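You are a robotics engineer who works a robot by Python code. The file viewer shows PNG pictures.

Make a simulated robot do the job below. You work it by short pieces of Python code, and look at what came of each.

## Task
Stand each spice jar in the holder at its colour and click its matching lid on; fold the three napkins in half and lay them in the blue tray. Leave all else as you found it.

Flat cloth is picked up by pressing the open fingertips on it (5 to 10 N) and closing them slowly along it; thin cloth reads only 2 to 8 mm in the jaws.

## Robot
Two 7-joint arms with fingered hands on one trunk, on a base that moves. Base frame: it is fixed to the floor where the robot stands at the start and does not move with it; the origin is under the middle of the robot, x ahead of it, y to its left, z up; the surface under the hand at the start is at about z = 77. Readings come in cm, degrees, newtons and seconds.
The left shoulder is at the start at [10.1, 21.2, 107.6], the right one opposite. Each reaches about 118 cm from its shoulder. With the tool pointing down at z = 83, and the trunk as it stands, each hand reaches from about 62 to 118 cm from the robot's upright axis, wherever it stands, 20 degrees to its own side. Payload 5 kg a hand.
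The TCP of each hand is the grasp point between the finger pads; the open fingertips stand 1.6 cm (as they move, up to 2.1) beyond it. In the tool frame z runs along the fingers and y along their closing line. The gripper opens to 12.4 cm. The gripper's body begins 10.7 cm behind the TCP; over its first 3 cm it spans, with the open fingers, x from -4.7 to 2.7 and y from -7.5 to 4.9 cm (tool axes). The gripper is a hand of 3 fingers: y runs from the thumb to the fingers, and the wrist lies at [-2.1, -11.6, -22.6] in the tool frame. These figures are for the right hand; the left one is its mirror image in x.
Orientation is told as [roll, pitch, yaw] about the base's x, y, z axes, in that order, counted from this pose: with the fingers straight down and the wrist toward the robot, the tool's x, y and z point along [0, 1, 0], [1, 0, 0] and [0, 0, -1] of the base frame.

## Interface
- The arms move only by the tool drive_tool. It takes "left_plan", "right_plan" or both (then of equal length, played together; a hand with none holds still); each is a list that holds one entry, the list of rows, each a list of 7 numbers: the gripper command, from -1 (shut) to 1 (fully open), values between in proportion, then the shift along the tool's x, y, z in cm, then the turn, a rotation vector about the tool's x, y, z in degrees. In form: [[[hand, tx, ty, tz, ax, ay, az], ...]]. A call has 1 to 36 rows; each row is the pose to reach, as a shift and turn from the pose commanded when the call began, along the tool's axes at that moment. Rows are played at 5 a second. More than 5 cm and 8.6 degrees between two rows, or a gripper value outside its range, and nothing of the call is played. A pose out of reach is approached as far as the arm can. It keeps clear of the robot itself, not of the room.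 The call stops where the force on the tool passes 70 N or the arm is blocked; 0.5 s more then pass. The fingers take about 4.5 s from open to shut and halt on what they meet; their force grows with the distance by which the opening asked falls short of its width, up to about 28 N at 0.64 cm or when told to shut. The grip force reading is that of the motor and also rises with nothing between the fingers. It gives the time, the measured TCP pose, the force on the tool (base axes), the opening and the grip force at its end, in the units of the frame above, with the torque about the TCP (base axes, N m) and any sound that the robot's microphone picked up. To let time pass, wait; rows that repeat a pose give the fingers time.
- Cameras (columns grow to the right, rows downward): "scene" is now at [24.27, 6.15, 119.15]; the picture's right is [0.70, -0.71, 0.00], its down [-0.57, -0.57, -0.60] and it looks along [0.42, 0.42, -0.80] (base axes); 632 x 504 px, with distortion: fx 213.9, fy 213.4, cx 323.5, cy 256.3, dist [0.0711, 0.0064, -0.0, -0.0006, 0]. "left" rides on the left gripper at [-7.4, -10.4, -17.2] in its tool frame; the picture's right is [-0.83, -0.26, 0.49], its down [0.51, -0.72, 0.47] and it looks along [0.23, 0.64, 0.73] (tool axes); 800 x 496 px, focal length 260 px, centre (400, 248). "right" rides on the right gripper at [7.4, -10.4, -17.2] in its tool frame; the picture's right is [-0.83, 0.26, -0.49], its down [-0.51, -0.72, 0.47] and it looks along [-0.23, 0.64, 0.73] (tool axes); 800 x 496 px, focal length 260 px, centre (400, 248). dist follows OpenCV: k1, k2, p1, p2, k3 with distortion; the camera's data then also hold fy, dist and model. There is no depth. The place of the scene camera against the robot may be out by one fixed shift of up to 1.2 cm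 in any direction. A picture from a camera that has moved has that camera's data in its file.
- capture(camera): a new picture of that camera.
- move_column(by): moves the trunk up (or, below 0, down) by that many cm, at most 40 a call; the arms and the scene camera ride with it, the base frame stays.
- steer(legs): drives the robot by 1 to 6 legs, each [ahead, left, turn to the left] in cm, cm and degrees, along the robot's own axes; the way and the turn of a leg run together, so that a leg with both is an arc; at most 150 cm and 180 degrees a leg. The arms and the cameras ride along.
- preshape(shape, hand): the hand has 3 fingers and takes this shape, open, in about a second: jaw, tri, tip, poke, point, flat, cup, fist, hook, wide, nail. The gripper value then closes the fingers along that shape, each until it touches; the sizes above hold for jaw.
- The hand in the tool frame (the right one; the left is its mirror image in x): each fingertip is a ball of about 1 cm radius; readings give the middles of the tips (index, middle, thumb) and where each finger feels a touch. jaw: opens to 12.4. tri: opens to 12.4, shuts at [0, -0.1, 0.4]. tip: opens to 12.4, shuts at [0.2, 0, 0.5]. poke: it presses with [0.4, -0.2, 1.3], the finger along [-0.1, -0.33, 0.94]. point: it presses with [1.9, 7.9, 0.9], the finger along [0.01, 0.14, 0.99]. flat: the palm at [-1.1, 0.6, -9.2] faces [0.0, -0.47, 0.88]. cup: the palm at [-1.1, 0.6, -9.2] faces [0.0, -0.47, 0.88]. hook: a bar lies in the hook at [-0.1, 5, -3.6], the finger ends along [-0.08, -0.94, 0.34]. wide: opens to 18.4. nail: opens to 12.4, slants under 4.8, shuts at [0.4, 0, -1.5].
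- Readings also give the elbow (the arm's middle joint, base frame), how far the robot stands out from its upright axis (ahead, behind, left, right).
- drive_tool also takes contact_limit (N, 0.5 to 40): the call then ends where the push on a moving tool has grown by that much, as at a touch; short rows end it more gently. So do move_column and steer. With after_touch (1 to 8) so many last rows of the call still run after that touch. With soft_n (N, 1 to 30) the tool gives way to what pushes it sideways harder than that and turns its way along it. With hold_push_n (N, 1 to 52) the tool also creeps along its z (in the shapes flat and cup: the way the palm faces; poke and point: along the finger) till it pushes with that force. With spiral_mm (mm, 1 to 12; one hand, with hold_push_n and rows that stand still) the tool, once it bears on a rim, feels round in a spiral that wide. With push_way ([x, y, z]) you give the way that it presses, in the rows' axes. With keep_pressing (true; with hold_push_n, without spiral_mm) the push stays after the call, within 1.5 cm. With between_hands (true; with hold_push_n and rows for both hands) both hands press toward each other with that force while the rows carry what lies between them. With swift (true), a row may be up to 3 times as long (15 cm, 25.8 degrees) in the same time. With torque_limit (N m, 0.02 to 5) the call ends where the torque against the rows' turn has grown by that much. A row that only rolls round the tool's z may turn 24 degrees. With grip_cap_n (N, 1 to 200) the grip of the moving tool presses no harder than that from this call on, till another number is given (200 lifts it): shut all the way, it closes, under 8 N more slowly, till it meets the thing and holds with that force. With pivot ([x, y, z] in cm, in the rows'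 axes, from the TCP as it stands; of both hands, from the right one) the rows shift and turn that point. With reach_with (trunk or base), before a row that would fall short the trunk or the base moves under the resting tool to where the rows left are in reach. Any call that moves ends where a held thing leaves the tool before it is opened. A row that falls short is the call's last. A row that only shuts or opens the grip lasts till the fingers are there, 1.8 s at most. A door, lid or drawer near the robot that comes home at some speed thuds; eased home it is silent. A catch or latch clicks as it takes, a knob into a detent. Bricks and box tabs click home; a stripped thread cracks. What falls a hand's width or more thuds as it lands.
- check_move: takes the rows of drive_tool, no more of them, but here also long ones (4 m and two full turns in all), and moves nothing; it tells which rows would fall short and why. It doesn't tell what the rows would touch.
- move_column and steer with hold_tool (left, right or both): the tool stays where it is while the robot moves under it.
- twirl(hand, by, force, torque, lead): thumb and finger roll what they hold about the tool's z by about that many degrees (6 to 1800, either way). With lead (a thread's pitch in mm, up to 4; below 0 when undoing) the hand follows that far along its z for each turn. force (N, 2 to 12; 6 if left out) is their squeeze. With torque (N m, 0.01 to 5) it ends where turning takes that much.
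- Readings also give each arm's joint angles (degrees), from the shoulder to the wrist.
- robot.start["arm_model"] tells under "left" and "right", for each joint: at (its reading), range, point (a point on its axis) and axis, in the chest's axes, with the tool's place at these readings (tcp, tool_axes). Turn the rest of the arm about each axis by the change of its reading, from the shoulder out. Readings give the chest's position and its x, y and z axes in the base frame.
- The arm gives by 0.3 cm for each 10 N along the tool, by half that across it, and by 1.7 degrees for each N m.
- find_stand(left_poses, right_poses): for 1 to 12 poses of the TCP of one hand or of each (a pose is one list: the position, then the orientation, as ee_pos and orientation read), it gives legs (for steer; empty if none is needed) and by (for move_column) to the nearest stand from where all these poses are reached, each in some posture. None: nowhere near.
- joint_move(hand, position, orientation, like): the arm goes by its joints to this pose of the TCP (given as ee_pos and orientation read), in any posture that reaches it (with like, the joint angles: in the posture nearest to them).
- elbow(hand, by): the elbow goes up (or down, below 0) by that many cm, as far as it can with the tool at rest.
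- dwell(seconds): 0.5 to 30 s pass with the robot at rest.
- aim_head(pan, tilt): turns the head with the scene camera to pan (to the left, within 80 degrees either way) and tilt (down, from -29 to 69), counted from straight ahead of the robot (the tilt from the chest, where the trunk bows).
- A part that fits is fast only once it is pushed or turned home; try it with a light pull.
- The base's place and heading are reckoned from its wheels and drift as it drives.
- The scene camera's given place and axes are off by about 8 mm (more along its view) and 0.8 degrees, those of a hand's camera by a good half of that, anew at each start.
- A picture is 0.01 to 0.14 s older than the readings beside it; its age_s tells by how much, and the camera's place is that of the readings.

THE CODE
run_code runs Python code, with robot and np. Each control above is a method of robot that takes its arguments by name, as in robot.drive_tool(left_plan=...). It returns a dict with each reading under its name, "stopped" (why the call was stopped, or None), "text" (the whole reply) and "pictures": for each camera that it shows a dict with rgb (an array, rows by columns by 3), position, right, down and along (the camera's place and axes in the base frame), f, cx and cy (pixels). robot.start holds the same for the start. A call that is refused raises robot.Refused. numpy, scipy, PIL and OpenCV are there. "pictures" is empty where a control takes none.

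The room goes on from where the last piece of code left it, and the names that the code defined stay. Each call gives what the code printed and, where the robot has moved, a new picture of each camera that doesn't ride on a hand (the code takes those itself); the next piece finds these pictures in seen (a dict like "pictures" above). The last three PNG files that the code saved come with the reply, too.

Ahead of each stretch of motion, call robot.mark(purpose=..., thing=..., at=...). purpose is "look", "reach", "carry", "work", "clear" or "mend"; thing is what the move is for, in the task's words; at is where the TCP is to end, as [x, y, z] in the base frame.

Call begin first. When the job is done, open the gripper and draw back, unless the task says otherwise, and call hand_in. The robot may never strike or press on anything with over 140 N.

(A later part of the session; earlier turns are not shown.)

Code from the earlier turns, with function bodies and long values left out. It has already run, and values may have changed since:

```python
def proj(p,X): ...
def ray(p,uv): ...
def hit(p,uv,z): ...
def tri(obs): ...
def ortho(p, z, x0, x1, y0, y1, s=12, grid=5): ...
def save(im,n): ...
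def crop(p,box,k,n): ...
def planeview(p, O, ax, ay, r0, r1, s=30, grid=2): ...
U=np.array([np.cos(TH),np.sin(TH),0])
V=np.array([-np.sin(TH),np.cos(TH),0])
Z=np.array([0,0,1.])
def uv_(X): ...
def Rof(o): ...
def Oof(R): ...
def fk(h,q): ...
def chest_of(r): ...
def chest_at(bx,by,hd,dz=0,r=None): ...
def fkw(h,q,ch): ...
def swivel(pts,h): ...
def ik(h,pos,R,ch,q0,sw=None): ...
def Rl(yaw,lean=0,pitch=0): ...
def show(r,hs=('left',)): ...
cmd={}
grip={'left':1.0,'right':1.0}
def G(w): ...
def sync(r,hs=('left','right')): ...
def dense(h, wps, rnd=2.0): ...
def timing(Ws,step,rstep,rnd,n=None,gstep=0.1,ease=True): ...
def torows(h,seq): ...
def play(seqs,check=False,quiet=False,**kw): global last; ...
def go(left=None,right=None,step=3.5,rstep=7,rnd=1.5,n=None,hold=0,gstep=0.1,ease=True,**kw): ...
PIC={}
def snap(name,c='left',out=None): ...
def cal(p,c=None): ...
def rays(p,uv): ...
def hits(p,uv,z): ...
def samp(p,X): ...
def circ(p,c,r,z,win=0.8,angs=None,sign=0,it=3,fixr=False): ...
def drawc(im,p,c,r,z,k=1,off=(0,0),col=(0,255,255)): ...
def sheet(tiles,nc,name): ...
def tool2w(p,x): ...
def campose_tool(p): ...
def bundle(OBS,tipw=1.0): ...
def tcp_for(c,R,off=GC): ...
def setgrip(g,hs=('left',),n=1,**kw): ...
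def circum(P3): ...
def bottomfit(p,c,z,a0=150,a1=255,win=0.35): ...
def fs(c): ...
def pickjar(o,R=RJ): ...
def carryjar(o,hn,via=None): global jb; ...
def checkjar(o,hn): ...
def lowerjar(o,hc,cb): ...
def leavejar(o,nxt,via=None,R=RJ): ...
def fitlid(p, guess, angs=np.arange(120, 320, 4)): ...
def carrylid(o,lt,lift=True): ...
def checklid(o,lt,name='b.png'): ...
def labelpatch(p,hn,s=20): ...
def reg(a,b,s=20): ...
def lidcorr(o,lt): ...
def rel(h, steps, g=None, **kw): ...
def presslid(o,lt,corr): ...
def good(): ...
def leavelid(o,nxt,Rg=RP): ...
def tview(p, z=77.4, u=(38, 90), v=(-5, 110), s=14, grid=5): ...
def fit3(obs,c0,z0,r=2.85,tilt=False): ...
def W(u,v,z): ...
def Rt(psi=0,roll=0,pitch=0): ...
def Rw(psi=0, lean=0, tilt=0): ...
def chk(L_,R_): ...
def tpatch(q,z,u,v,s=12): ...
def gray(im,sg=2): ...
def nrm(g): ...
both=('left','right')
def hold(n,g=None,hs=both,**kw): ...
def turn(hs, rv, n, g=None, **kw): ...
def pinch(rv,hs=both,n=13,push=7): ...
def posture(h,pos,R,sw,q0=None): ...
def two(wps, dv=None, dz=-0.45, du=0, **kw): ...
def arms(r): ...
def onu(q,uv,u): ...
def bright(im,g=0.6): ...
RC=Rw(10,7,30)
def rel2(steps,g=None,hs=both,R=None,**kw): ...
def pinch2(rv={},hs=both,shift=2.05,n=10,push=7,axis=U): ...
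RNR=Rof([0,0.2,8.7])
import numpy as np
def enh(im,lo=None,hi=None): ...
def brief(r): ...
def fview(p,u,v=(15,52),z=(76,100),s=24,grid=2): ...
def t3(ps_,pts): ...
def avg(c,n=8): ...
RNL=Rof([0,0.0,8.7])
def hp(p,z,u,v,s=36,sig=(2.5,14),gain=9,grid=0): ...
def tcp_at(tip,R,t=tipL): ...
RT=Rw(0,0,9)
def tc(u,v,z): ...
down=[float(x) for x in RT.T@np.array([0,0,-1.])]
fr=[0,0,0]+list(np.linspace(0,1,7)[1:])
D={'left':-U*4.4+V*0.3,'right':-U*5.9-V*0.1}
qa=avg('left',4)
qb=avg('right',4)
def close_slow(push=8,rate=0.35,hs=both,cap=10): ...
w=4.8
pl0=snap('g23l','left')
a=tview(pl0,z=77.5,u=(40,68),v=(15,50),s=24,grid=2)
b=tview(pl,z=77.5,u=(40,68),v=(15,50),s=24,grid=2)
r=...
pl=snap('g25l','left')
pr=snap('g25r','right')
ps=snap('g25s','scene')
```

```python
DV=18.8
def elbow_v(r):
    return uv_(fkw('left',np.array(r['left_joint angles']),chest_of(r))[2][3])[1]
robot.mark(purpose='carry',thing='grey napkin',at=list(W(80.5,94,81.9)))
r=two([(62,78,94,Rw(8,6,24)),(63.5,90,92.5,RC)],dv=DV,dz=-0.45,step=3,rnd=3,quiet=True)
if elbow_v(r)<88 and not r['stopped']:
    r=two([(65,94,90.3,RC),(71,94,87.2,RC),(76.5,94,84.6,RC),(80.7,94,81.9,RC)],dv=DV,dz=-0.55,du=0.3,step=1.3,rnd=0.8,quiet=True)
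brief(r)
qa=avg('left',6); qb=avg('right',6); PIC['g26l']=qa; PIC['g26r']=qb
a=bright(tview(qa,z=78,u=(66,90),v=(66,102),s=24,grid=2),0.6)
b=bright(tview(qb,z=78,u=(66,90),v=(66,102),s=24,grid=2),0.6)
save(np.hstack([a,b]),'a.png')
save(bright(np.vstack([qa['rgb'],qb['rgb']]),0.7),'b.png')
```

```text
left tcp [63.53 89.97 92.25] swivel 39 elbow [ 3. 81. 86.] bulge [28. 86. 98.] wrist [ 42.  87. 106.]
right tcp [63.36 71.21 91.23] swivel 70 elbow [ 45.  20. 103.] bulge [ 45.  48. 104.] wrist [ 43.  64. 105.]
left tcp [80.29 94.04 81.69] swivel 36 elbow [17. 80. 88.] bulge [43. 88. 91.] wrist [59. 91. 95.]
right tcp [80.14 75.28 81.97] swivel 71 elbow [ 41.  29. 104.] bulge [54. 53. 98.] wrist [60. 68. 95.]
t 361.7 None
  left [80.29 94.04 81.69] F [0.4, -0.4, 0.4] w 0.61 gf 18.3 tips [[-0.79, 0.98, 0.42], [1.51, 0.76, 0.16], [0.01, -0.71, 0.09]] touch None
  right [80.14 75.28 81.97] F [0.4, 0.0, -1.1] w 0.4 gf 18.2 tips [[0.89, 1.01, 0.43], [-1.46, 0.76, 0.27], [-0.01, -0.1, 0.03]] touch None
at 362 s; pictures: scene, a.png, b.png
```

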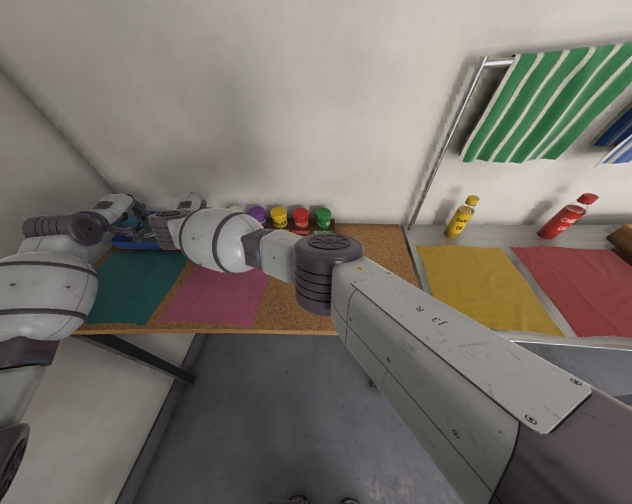

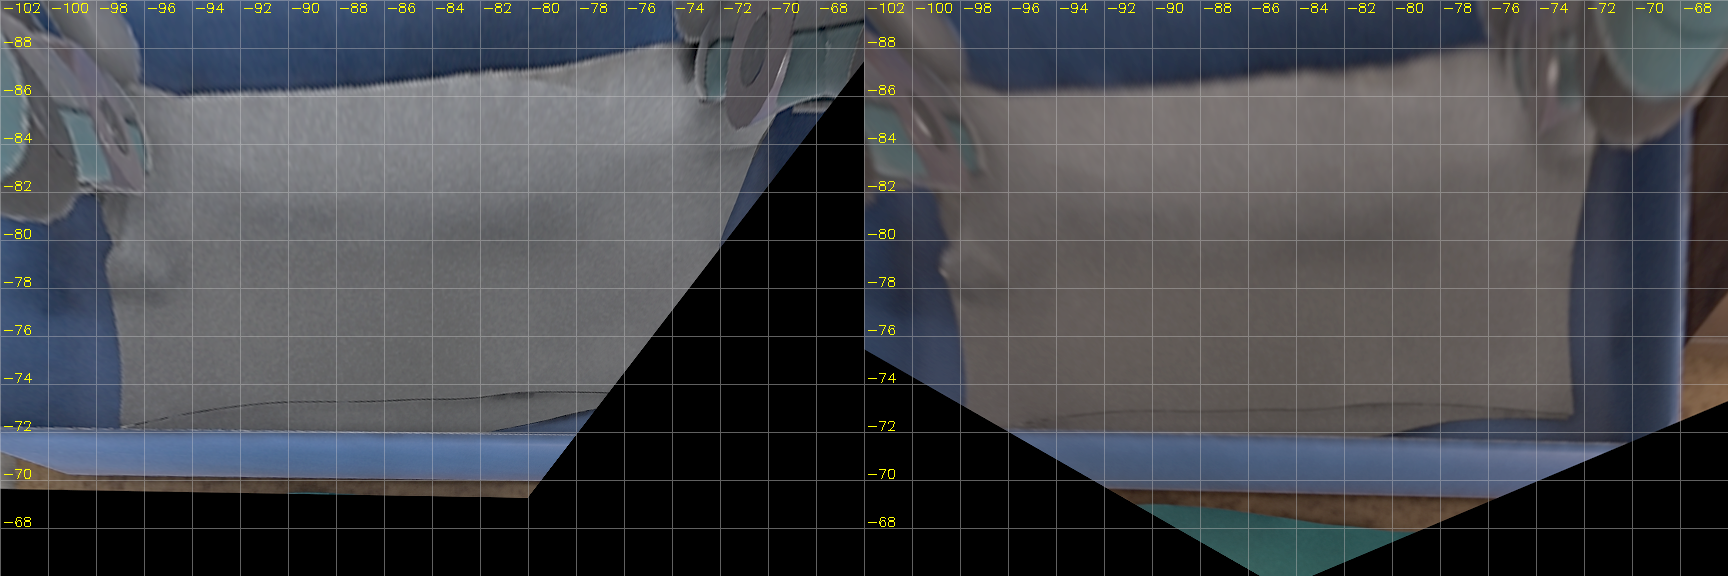

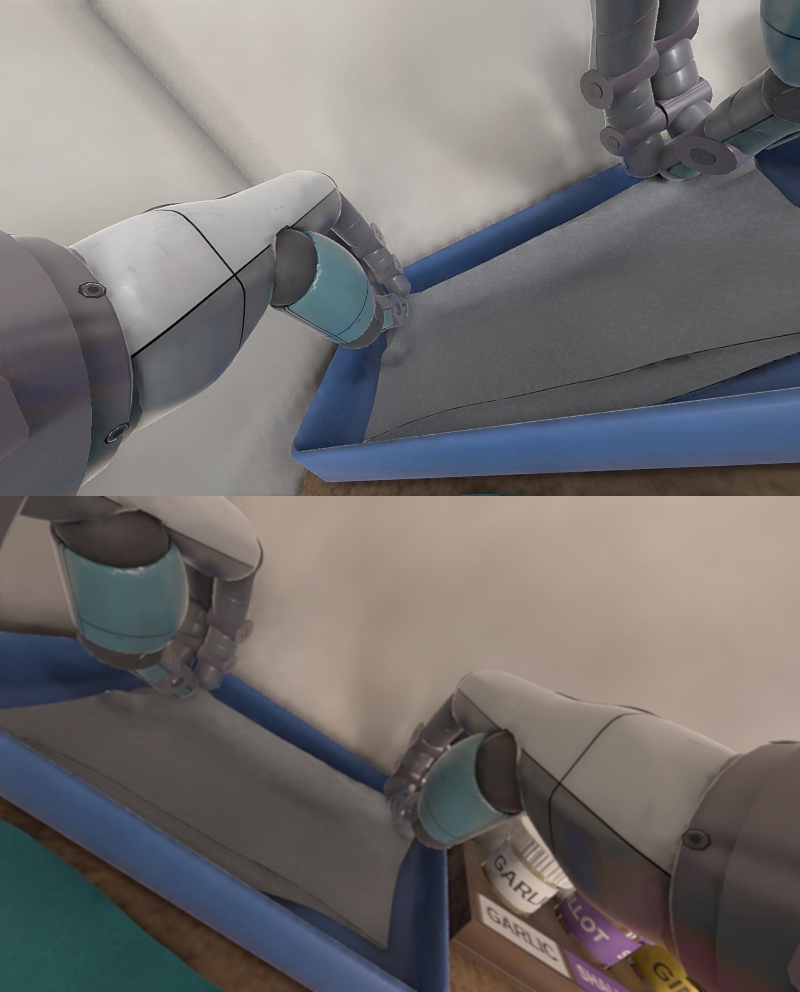

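```python
robot.mark(purpose='clear',thing='grey napkin',at=list(W(77,92,89)))
r=two([(81.1,94,81.7,RC,G(1.5)),(81.7,94,82.1,RC,G(2.8))],dv=DV,dz=-0.55,du=0.3,step=0.6,gstep=0.06,rnd=0.3,quiet=True)
r=two([(81.3,94,85,RC,G(3)),(77,92,89,Rw(9,6,27),G(3.6))],dv=DV,dz=-0.55,du=0.3,step=1.8,rnd=1,quiet=True); brief(r)
qa=avg('left',6); qb=avg('right',6); PIC['g27l']=qa; PIC['g27r']=qb
a=bright(tview(qa,z=78,u=(66,90),v=(66,102),s=24,grid=2),0.6)
b=bright(tview(qb,z=78,u=(66,90),v=(66,102),s=24,grid=2),0.6)
save(np.hstack([a,b]),'a.png')
save(bright(np.vstack([qa['rgb'],qb['rgb']]),0.7),'b.png')
```

```text
left tcp [80.45 94.02 81.61] swivel 35 elbow [17. 80. 88.] bulge [43. 88. 91.] wrist [59. 91. 95.]
right tcp [80.43 75.04 81.8 ] swivel 71 elbow [ 41.  29. 104.] bulge [54. 53. 98.] wrist [60. 68. 95.]
left tcp [77.03 92.02 88.96] swivel 36 elbow [15. 81. 89.] bulge [41. 88. 97.] wrist [ 56.  90. 104.]
right tcp [77.26 73.21 88.49] swivel 74 elbow [ 44.  25. 107.] bulge [ 54.  50. 104.] wrist [ 57.  67. 103.]
t 364.7 None
  left [77.03 92.02 88.96] F [0.3, -0.1, 0.3] w 3.38 gf 0.0 tips [[-0.92, 2.74, 0.54], [1.49, 2.68, 0.55], [-0.01, -2.79, 0.38]] touch None
  right [77.26 73.21 88.49] F [0.1, -0.1, -0.6] w 3.38 gf 0.1 tips [[0.86, 2.74, 0.51], [-1.52, 2.66, 0.47], [0.07, -2.84, 0.4]] touch None
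at 365 s; pictures: scene, a.png, b.png
```

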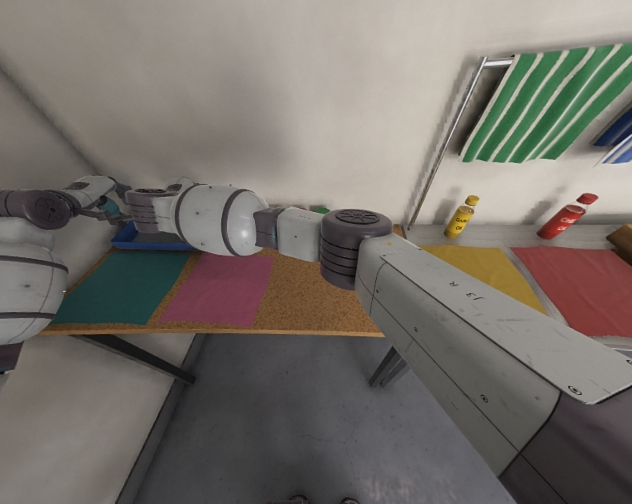

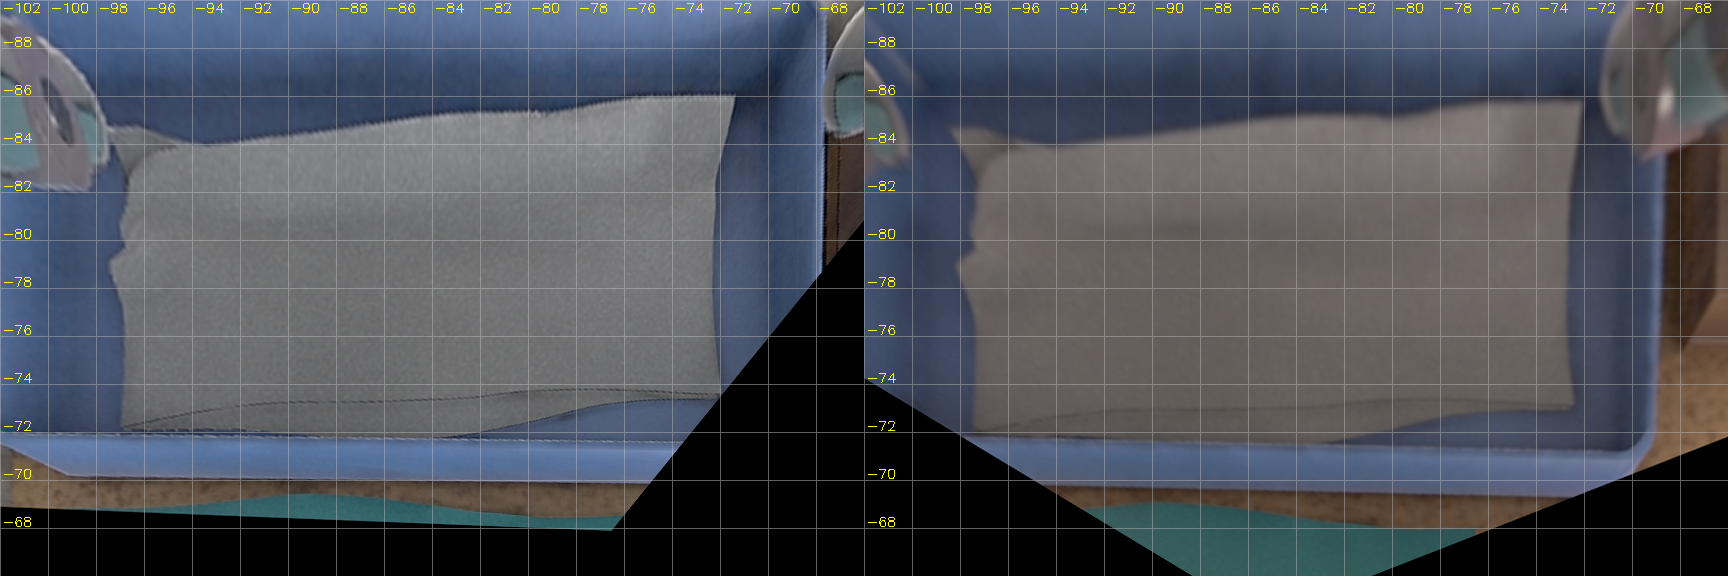

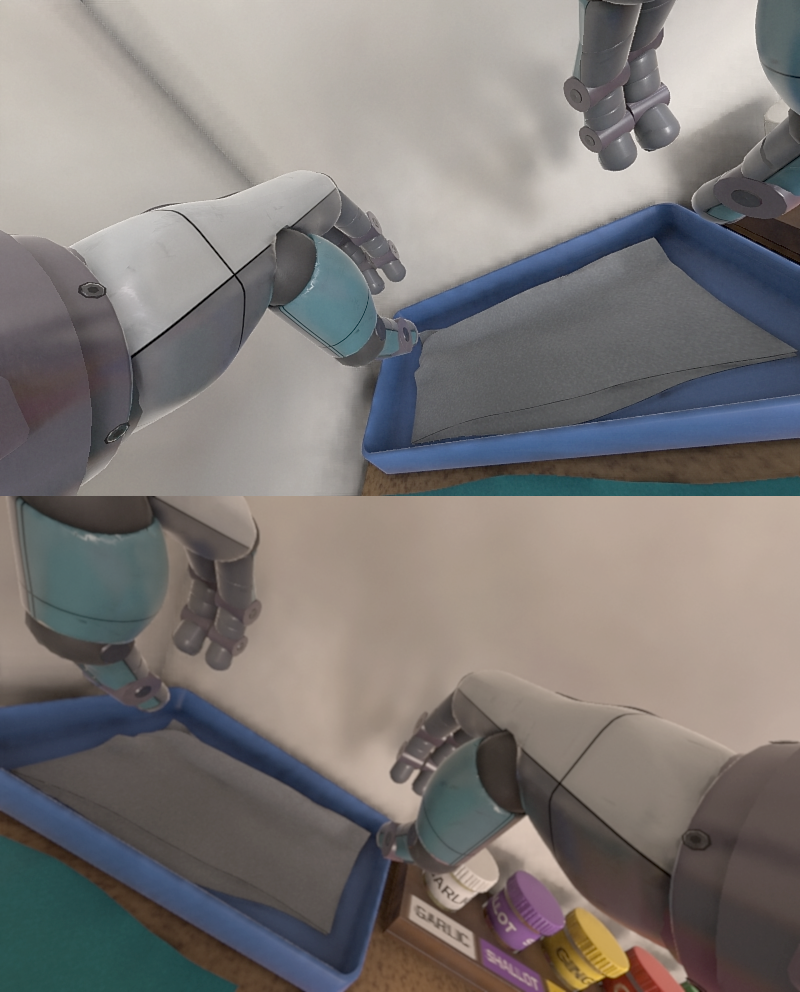

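```python
w=4.8
RPL=Rof([0,0.0,8.7-3.7]); RPR=Rof([0,0.0,8.7-3.7])
robot.mark(purpose='reach',thing='pink napkin',at=list(W(55.75,70.05,78.95)))
r=go(left=[(W(68,85,89),Rw(6,4,20),G(4.2)),(W(56.5,71,85),RPL,G(w)),(W(55.75,70.05,81.5),RPL,G(w))],
     right=[(W(67.5,66.2,88.6),Rw(6,4,20),G(4.2)),(W(55.3,52.3,84.6),RPR,G(w)),(W(54.55,51.35,81.1),RPR,G(w))],step=3,rnd=2,quiet=True); brief(r); arms(r)
qa=avg('left',3); qb=avg('right',3); PIC['p1l']=qa; PIC['p1r']=qb
a=tview(qa,z=77.45,u=(40,72),v=(44,78),s=24,grid=2)
b=tview(qb,z=77.45,u=(40,72),v=(44,78),s=24,grid=2)
save(np.hstack([a,b]),'a.png')
```

```text
t 368.0 None
  left [55.73 70.03 81.43] F [0.0, -0.4, 0.6] w 4.61 gf 0.0 tips [[-0.85, 3.26, 0.54], [1.61, 3.46, 0.6], [0.11, -3.41, 0.39]] touch None
  right [54.48 51.39 81.09] F [0.4, 0.2, -0.6] w 4.72 gf 0.0 tips [[0.88, 3.45, 0.47], [-1.53, 3.32, 0.52], [0.03, -3.42, 0.34]] touch None
left tcp [55.73 70.03 81.43] swivel 47 elbow [ 4. 83. 88.] bulge [29. 78. 97.] wrist [ 44.  73. 104.]
right tcp [54.48 51.39 81.09] swivel 66 elbow [44.  6. 99.] bulge [ 45.  33. 101.] wrist [ 43.  50. 104.]
at 368 s; pictures: scene, a.png
```

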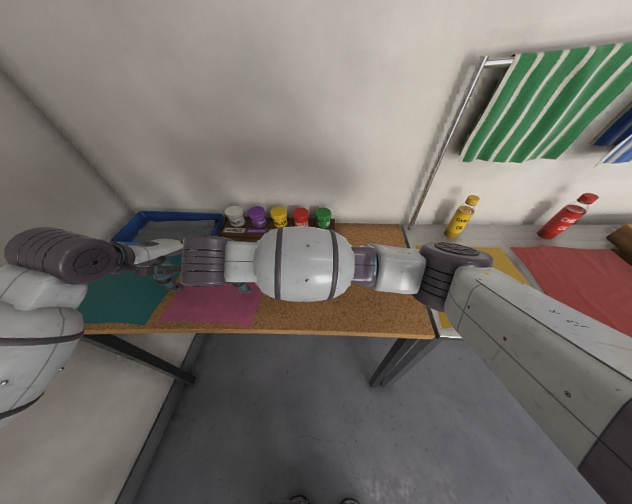

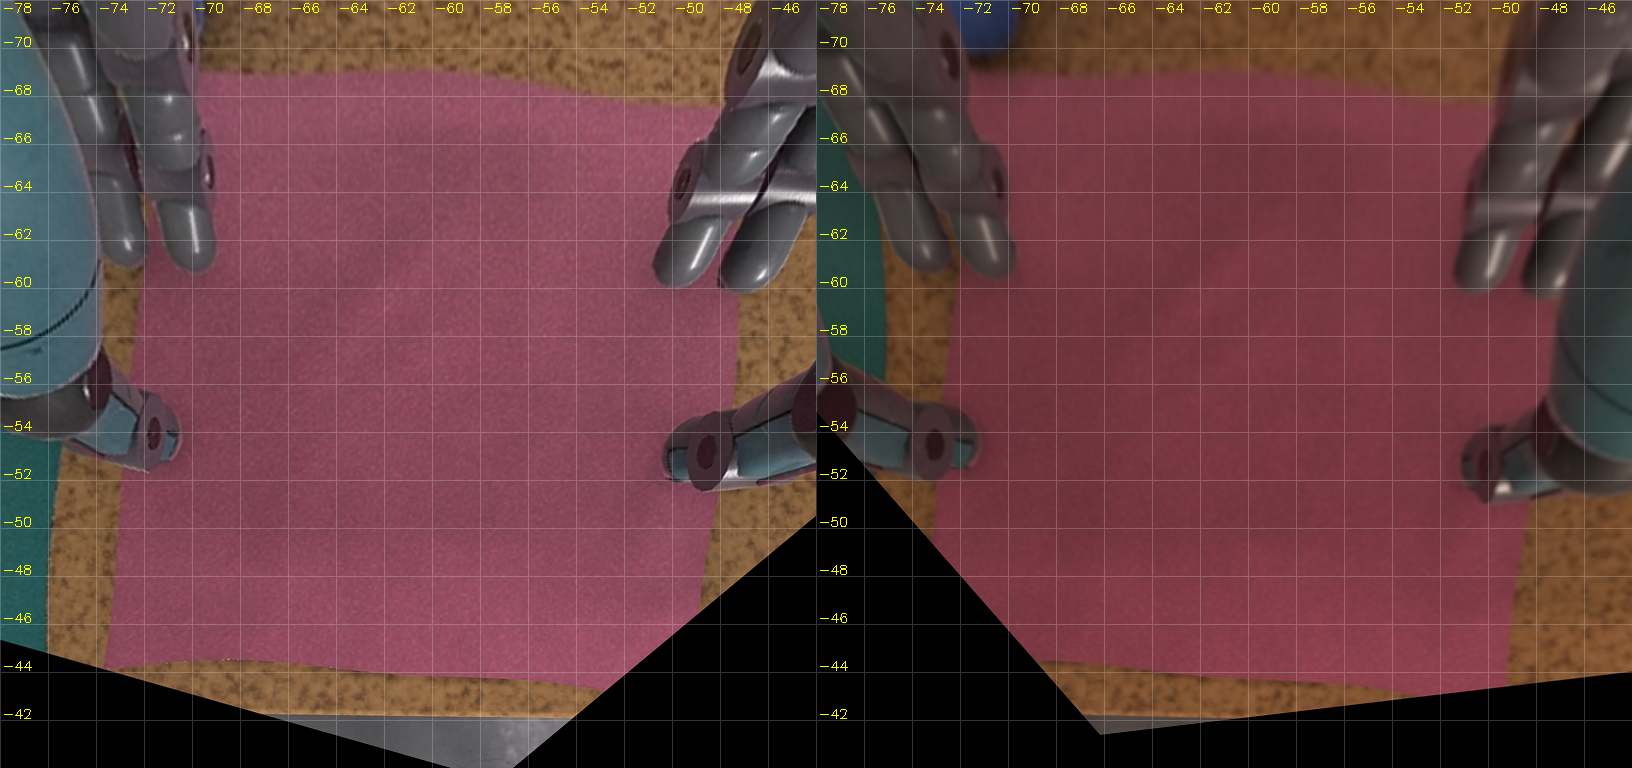

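```python
robot.mark(purpose='reach',thing='pink napkin',at=list(W(56.1,69.6,78.95)))
r=go(left=[(W(56.1,69.6,79.35),RPL,G(w))],right=[(W(54.85,50.6,79.0),RPR,G(w))],step=0.8,quiet=True); brief(r)
r=hold(4,hold_push_n=8,quiet=True); brief(r); print(r['left_moment'],r['right_moment'])
pl0=snap('p2l','left')
robot.mark(purpose='work',thing='pink napkin',at=list(W(56.1,69.6,78.9)))
r=close_slow()
pl=snap('p3l','left'); pr=snap('p3r','right')
a=tview(pl0,z=77.45,u=(40,72),v=(44,78),s=24,grid=2)
b=tview(pl,z=77.45,u=(40,72),v=(44,78),s=24,grid=2)
save(np.hstack([a,b]),'a.png')
save(np.hstack([bright(crop(pr,(40,150,240,280),4,None),0.7),bright(crop(pl,(520,120,720,250),4,None),0.7)]),'b.png')
```

```text
t 369.5 None
  left [56.12 69.64 79.23] F [-0.1, -0.1, 0.3] w 4.61 gf 0.1 tips [[-0.85, 3.26, 0.54], [1.61, 3.46, 0.6], [0.11, -3.41, 0.39]] touch None
  right [54.71 50.71 79.01] F [0.4, -0.2, -0.5] w 4.72 gf 0.2 tips [[0.88, 3.45, 0.47], [-1.52, 3.4, 0.55], [0.03, -3.42, 0.34]] touch None
t 370.5 None
  left [56.11 69.58 78.96] F [0.5, 0.0, 9.5] w 4.75 gf 0.0 tips [[-0.8, 3.36, 0.49], [1.61, 3.46, 0.6], [0.13, -3.37, 0.27]] touch None
  right [54.71 50.75 78.61] F [0.6, 0.8, 8.9] w 4.82 gf 0.0 tips [[0.91, 3.28, 0.52], [-1.55, 3.33, 0.54], [0.03, -3.42, 0.34]] touch [[1.42, 3.49, 1.6], None, [0.49, -3.9, 1.56]]
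[0.04, -0.1, -0.05] [0.1, -0.07, 0.08]
t 372.2 stopped in row 5 (left hand): the held thing left the tool; the commanded pose is now the measured one
  left [56.24 69.59 78.82] F [0.0, -0.5, 0.5] w 2.84 gf 10.0 tips [[-0.74, 1.78, 0.31], [1.58, 2.17, 0.29], [-0.14, -1.57, 0.14]] touch None
  right [54.89 50.69 78.62] F [0.3, 0.1, 1.3] w 3.06 gf 9.7 tips [[0.76, 2.07, 0.2], [-1.47, 2.37, 0.44], [0.15, -1.77, 0.1]] touch None
t 376.6 None
  left [56.29 69.58 78.78] F [0.3, 0.7, 6.7] w 0.61 gf 9.3 tips [[-0.83, 0.79, 0.27], [1.58, 0.95, 0.28], [-0.02, -0.58, 0.13]] touch None
  right [54.96 50.76 78.4 ] F [1.7, -0.2, 9.6] w 1.22 gf 10.3 tips [[0.77, 0.89, 0.31], [-1.51, 1.44, 0.33], [0.16, -0.8, 0.11]] touch None
at 377 s; pictures: scene, a.png, b.png
```

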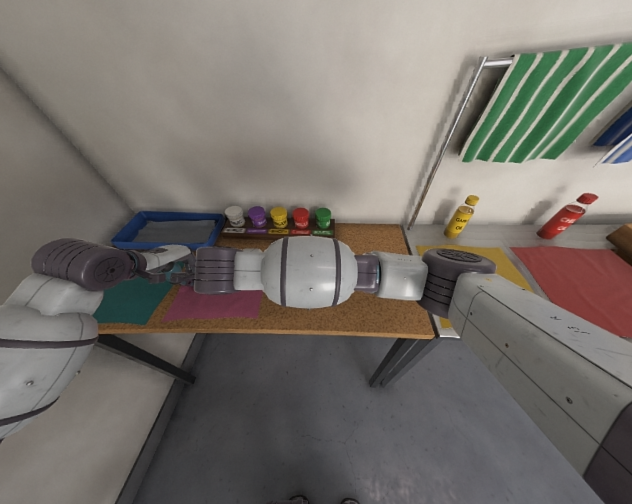

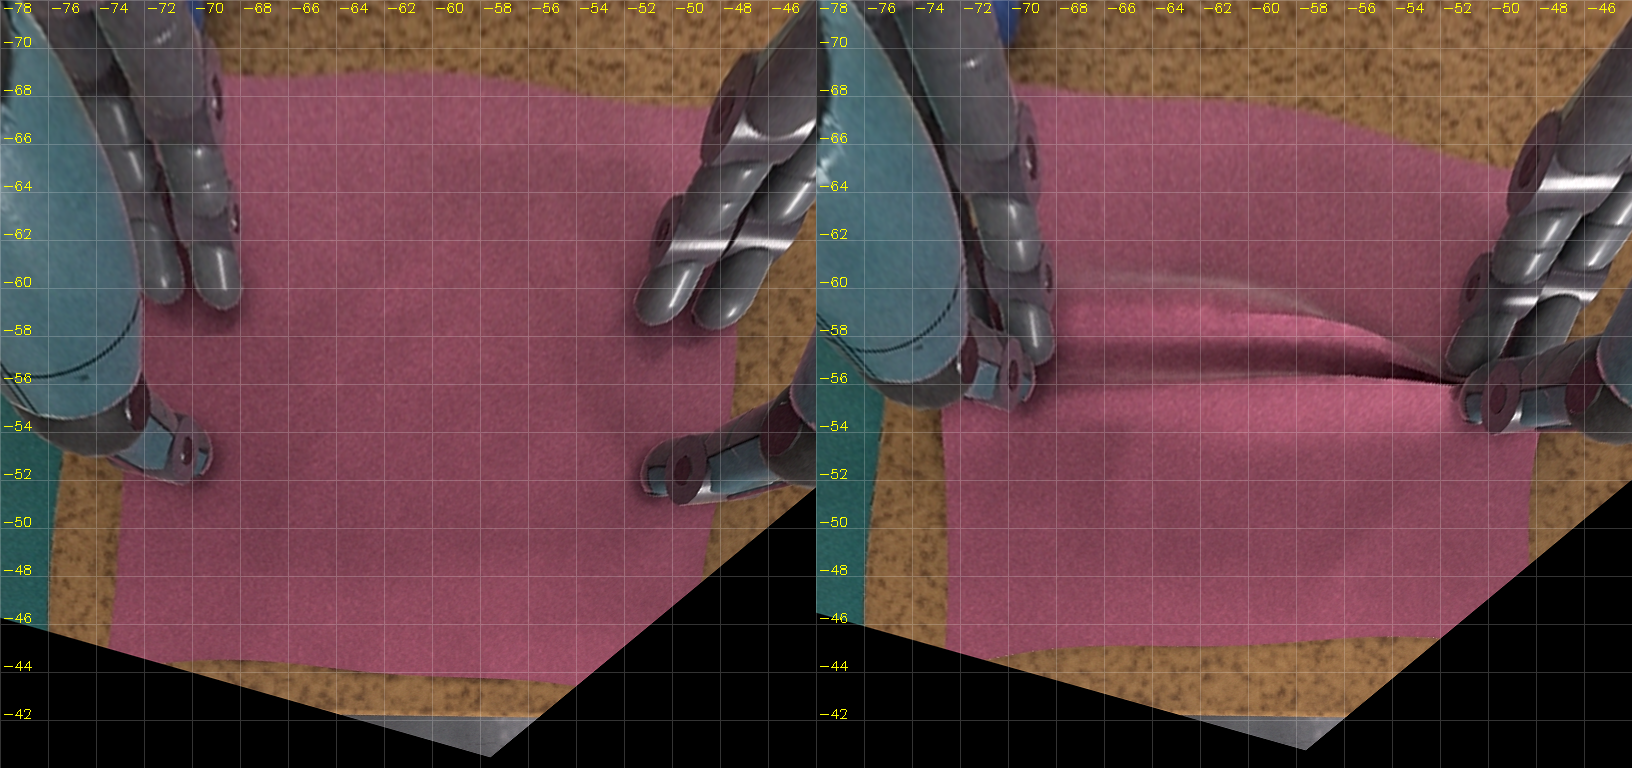

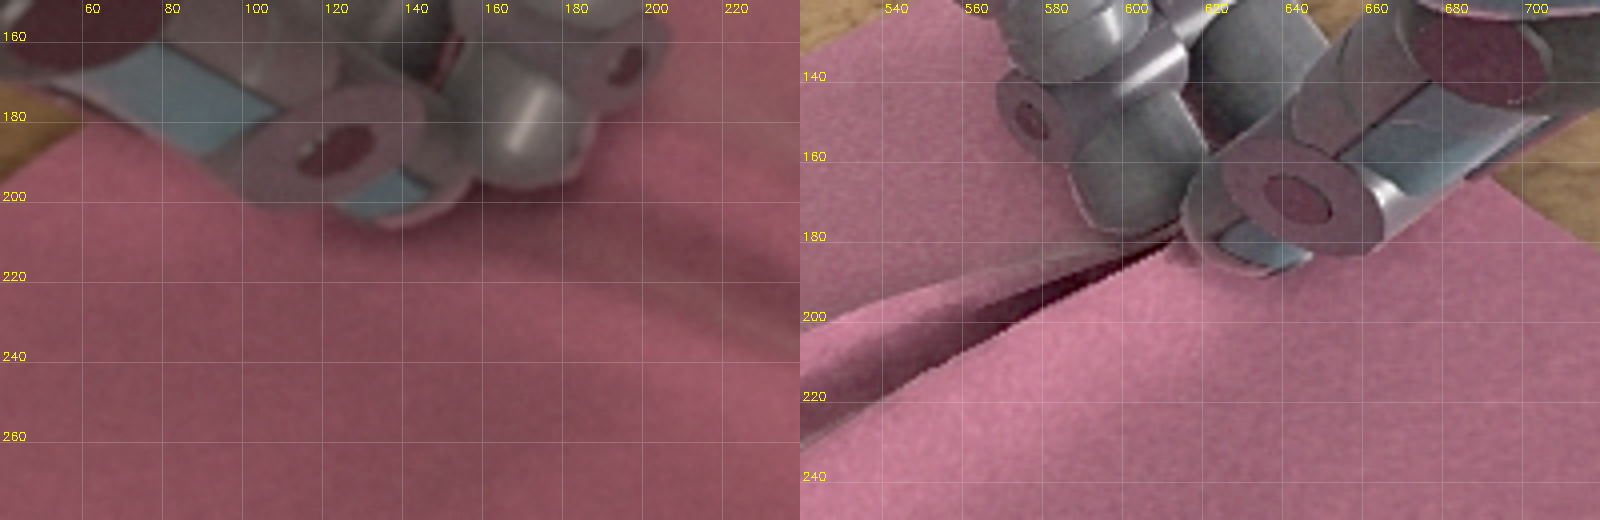

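```python
def close_slow(push=10,rate=0.35,hs=both,cap=12,ramp=0.08):
    w0={h:(grip[h]+1)*6.2 for h in hs}
    for att in range(4):
        n=int(np.ceil(max(w0.values())/rate))
        idx=([0,0] if att else [])+list(range(1,n+1))
        seq={h:[(cmd[h][0]-Z*ramp*i,cmd[h][1],G(max(w0[h]-rate*i,0))) for i in idx+[n,n]] for h in hs}
        r=play(seq,hold_push_n=push,grip_cap_n=cap,quiet=True); brief(r)
        if not r['stopped'] or 'left the tool' not in r['stopped']: break
        for h in hs:
            t=np.array(r[h+'_fingertips']); w0[h]=min(r[h+'_width'],(t[0,1]+t[1,1])/2-t[2,1]-1.6)
    return r
RPL=Rw(-3.7,1.5,0.6)
robot.mark(purpose='mend',thing='pink napkin',at=list(W(56.1,69.6,78.95)))
r=go(left=[(W(56.25,69.6,80.0),RPL,G(1.8)),(W(56.1,69.6,80.2),RPL,G(w)),(W(56.1,69.6,79.25),RPL,G(w))],step=0.7,rnd=0.3,gstep=0.09,quiet=True)
r=hold(4,hs=('left',),hold_push_n=10,quiet=True); brief(r); print(r['left_moment'])
pl0=snap('p4l','left')
robot.mark(purpose='work',thing='pink napkin',at=list(W(56.1,69.6,78.9)))
r=close_slow(hs=('left',))
pl=snap('p5l','left'); pr=snap('p5r','right')
a=tview(pl0,z=77.45,u=(40,72),v=(44,78),s=24,grid=2)
b=tview(pl,z=77.45,u=(40,72),v=(44,78),s=24,grid=2)
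save(np.hstack([a,b]),'a.png')
save(np.hstack([bright(crop(pr,(40,150,240,280),4,None),0.7),bright(crop(pl,(520,120,720,250),4,None),0.7)]),'b.png')
```

```text
t 382.1 None
  left [56.14 69.59 78.95] F [0.6, 0.6, 9.6] w 4.86 gf 0.0 tips [[-0.92, 3.33, 0.51], [1.61, 3.42, 0.46], [0.03, -3.56, 0.32]] touch [[-1.37, 3.51, 1.61], None, [-0.56, -3.97, 1.5]]
  right [54.96 50.74 78.51] F [1.7, 0.9, 9.6] w 0.65 gf 10.7 tips [[0.9, 0.92, 0.36], [-1.48, 1.01, 0.31], [0.06, -0.71, 0.13]] touch None
[0.01, 0.08, 0.08]
t 386.0 None
  left [56.36 69.6  78.89] F [6.5, -0.2, 10.6] w 0.83 gf 12.0 tips [[-0.82, 1.29, 0.38], [1.47, 0.99, 0.27], [-0.05, -0.4, 0.01]] touch [[-1.3, 1.3, 1.5], None, None]
  right [54.97 50.74 78.5 ] F [0.8, 0.8, 9.4] w 0.65 gf 9.7 tips [[0.9, 0.92, 0.36], [-1.48, 1.01, 0.31], [0.06, -0.71, 0.13]] touch None
at 386 s; pictures: scene, a.png, b.png
```

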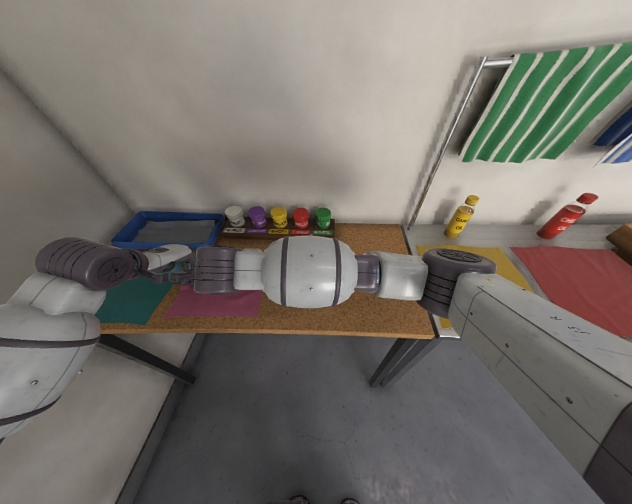

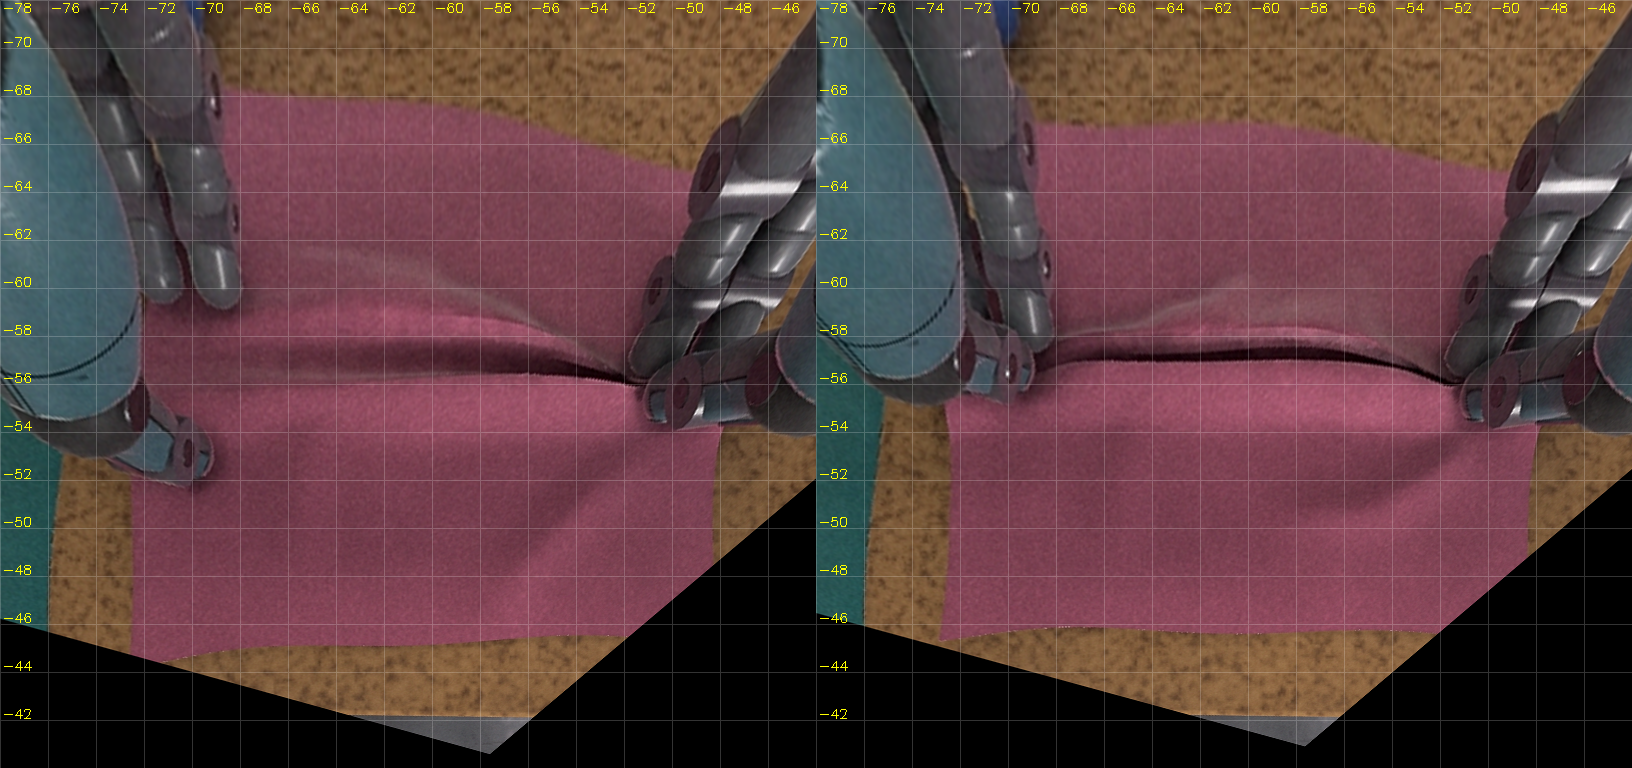

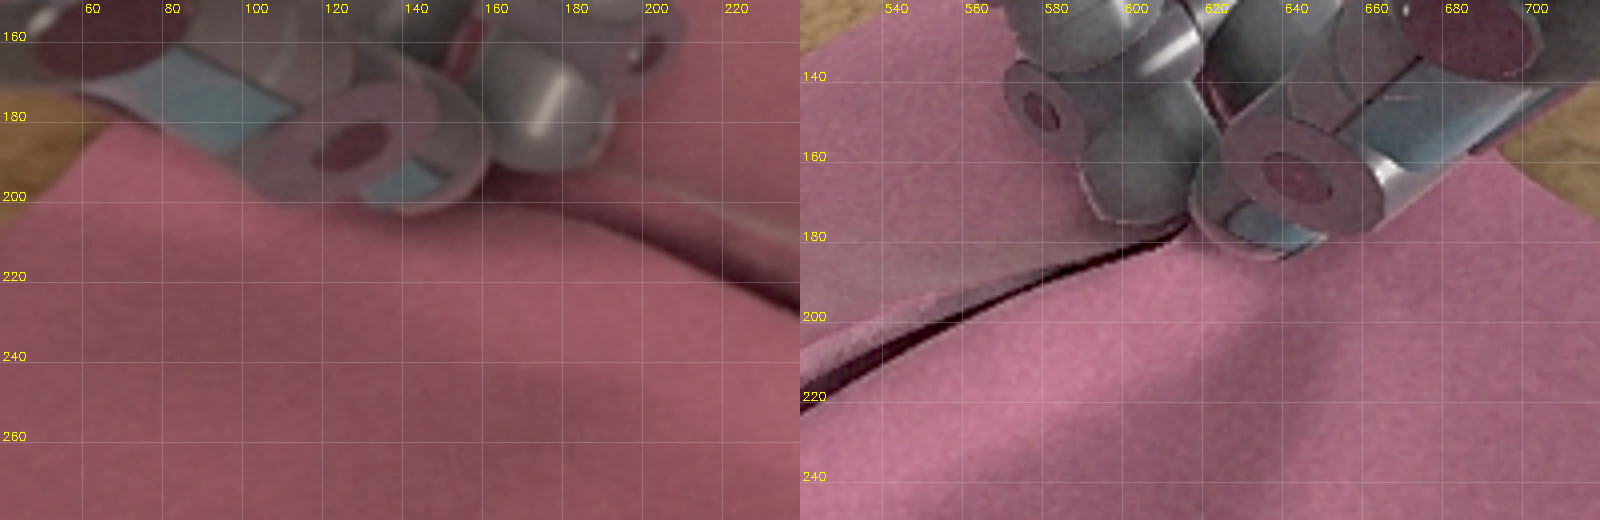

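```python
qa=avg('left',10); qb=avg('right',10)
def red(im): 
    g=im[...,0].astype(float); lo,hi=np.percentile(g,1),np.percentile(g,99); return np.clip((g-lo)/(hi-lo)*255,0,255).astype(np.uint8)
save(np.hstack([red(crop(qa,(350,240,480,350),7,None)),red(crop(qb,(100,140,240,250),7,None))]),'a.png')
```

```text
at 386 s; pictures: a.png
```

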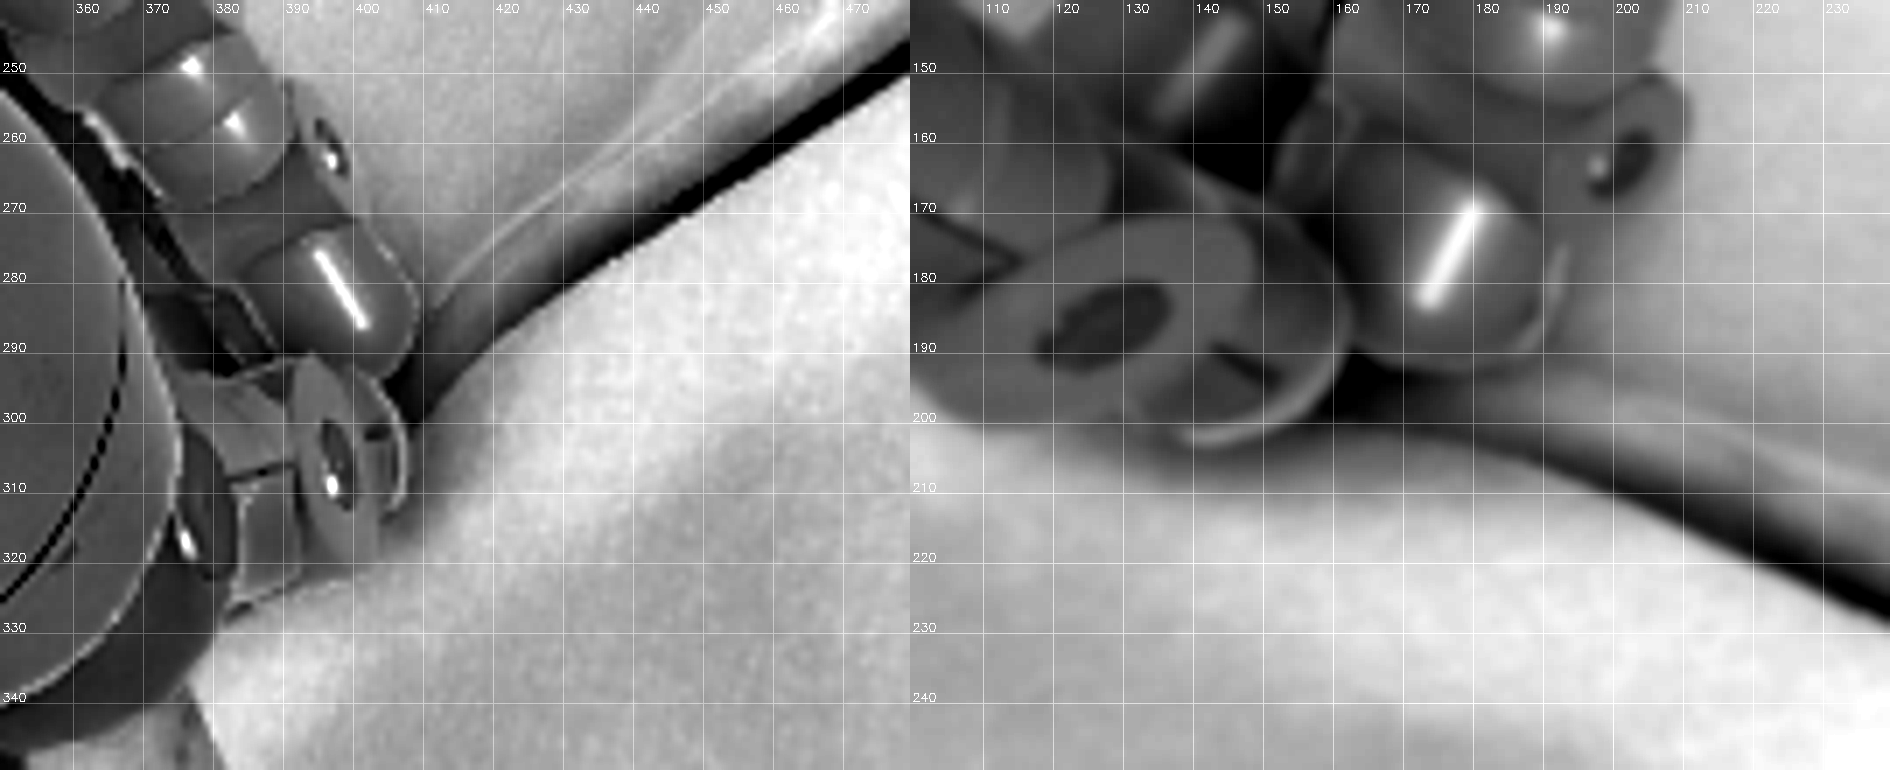

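```python
w=5.8
RPL=Rw(-3.7,0.8,0.9)
robot.mark(purpose='mend',thing='pink napkin',at=list(W(56.2,69.5,78.95)))
r=go(left=[(W(56.3,69.6,80.6),RPL,G(1.5)),(W(56.2,69.5,81),RPL,G(w)),(W(56.2,69.5,79.25),RPL,G(w))],step=0.9,rnd=0.3,gstep=0.1,quiet=True)
r=hold(4,hs=('left',),hold_push_n=6,grip_cap_n=6.5,quiet=True); brief(r); print(r['left_moment'])
pl0=snap('p6l','left')
robot.mark(purpose='work',thing='pink napkin',at=list(W(56.2,69.5,78.9)))
def stage(h,ws,tilts,psi,lean,push=6,cap=6.5,ramp=0.04):
    p=cmd[h][0].copy()
    r=play({h:[(p-Z*ramp*(i+1),Rw(psi,lean,t),G(w_)) for i,(w_,t) in enumerate(zip(ws,tilts))]},hold_push_n=push,grip_cap_n=cap,quiet=True)
    print(r['clock'],r['stopped'],uv_(r[h+'_ee_pos']),r[h+'_orientation'],'F',r[h+'_contact_force'],'M',r[h+'_moment'],'w',r[h+'_width'],r[h+'_grasp_force'],r[h+'_fingertips'],r.get(h+'_touch'))
    return r
r=stage('left',np.linspace(5.8,3.7,7)[1:],np.linspace(0.9,1.5,7)[1:],-3.7,0.8)
pl=snap('p7l','left')
a=tview(pl0,z=77.45,u=(42,70),v=(52,78),s=30,grid=2)
b=tview(pl,z=77.45,u=(42,70),v=(52,78),s=30,grid=2)
save(np.hstack([a,b]),'a.png')
```

```text
t 392.3 None
  left [56.03 69.47 78.96] F [-0.5, -0.3, 5.8] w 5.76 gf 0.1 tips [[-0.94, 3.85, 0.49], [1.61, 3.87, 0.5], [0.05, -3.99, 0.34]] touch [[-1.44, 3.97, 1.58], None, [-0.56, -4.51, 1.67]]
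  right [54.96 50.74 78.5 ] F [1.6, 0.7, 9.5] w 0.65 gf 10.0 tips [[0.9, 0.92, 0.36], [-1.48, 1.01, 0.31], [0.06, -0.71, 0.13]] touch None
[0.04, -0.16, 0.05]
394.0 None [55.88 69.49 78.92] [0.9, -0.6, 4.8] F [-3.3, -1.1, 6.9] M [0.04, 0.21, 0.07] w 4.32 6.7 [[-0.88, 2.79, 0.33], [1.6, 3.01, 0.42], [-0.07, -3.21, 0.34]] [[-1.39, 2.75, 1.63], None, [-0.52, -3.68, 1.6]]
at 394 s; pictures: scene, a.png
```

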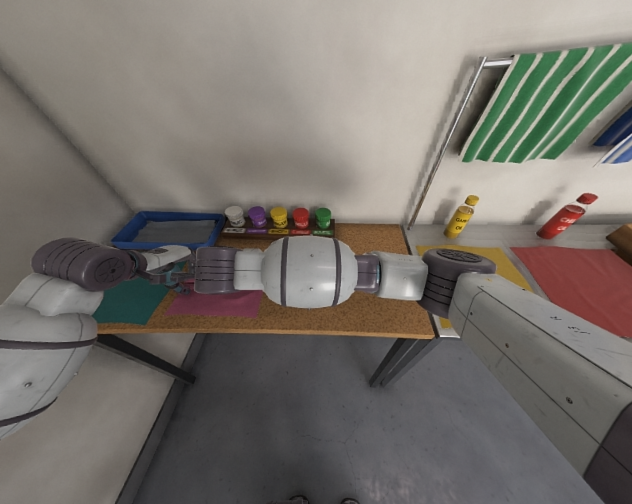

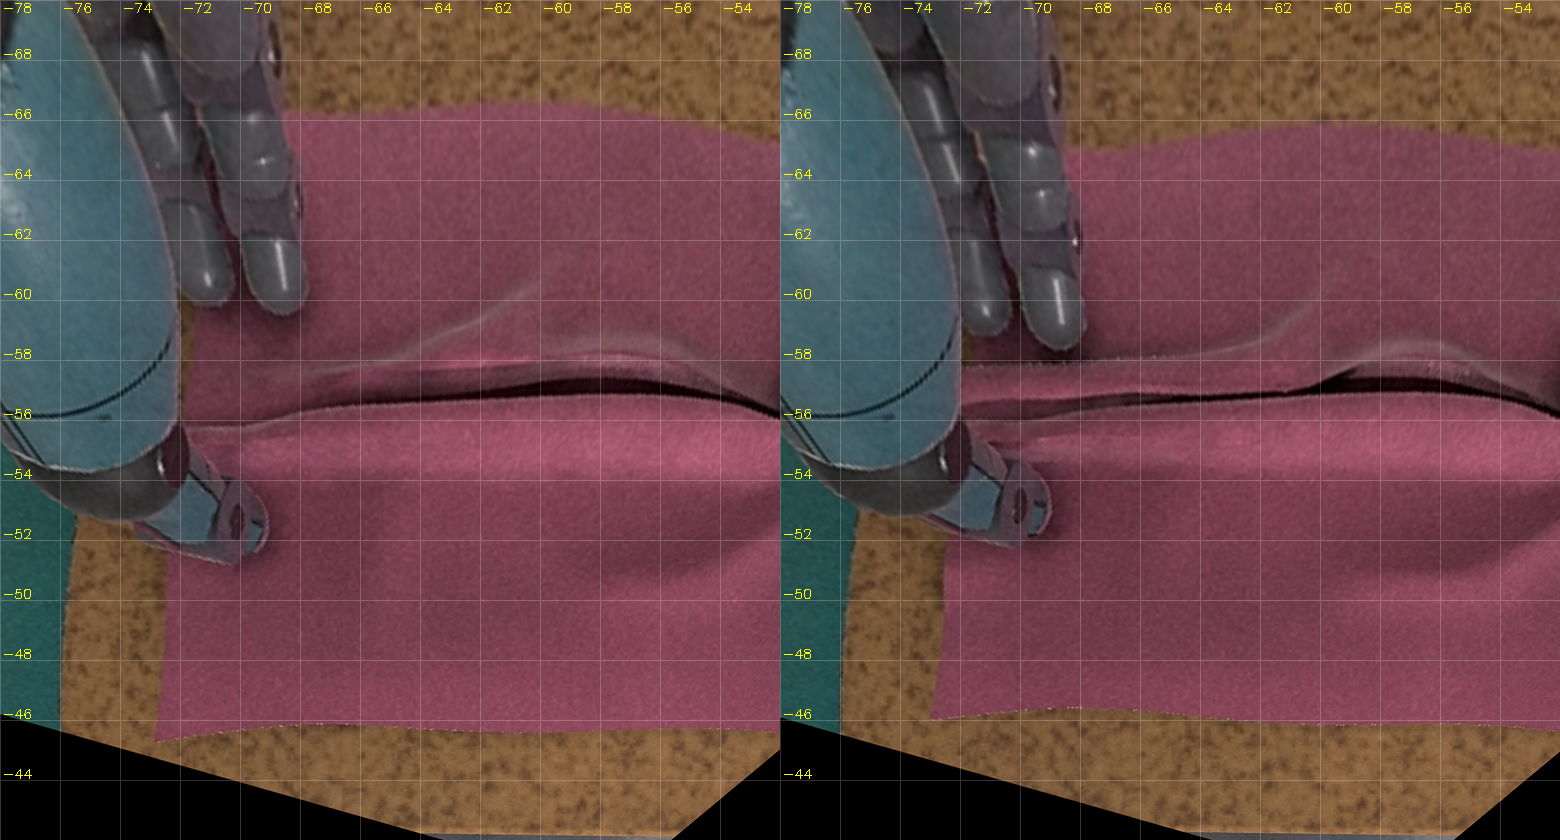

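```python
p=cmd['left'][0].copy()
Rk=Rw(-3.7,0.5,0.8)
ws=[3.8,3.3,2.8,2.3,1.8,1.3,0.8,0,0]
r=play({'left':[(p+Z*min(0.04*(i+1),0.1)+U*min(0.05*(i+1),0.3),Rk,G(w_)) for i,w_ in enumerate(ws)]},grip_cap_n=10,quiet=True); brief(r)
qa=avg('left',6); qb=avg('right',6)
save(np.hstack([red(crop(qa,(350,240,480,350),7,None)),red(crop(qb,(100,140,240,250),7,None))]),'a.png')
save(tview(qa,z=77.45,u=(42,70),v=(44,78),s=30,grid=2),'b.png')
```

```text
t 396.9 None
  left [56.27 69.46 78.82] F [1.1, 0.0, 3.4] w 1.04 gf 10.5 tips [[-0.92, 1.08, 0.41], [1.51, 1.29, 0.43], [-0.08, -0.78, 0.1]] touch [[-1.37, 1.12, 1.51], None, None]
  right [54.97 50.75 78.5 ] F [0.9, 0.3, 9.9] w 0.65 gf 10.3 tips [[0.92, 0.8, 0.33], [-1.48, 1.01, 0.31], [0.06, -0.71, 0.13]] touch None
at 397 s; pictures: scene, a.png, b.png
```

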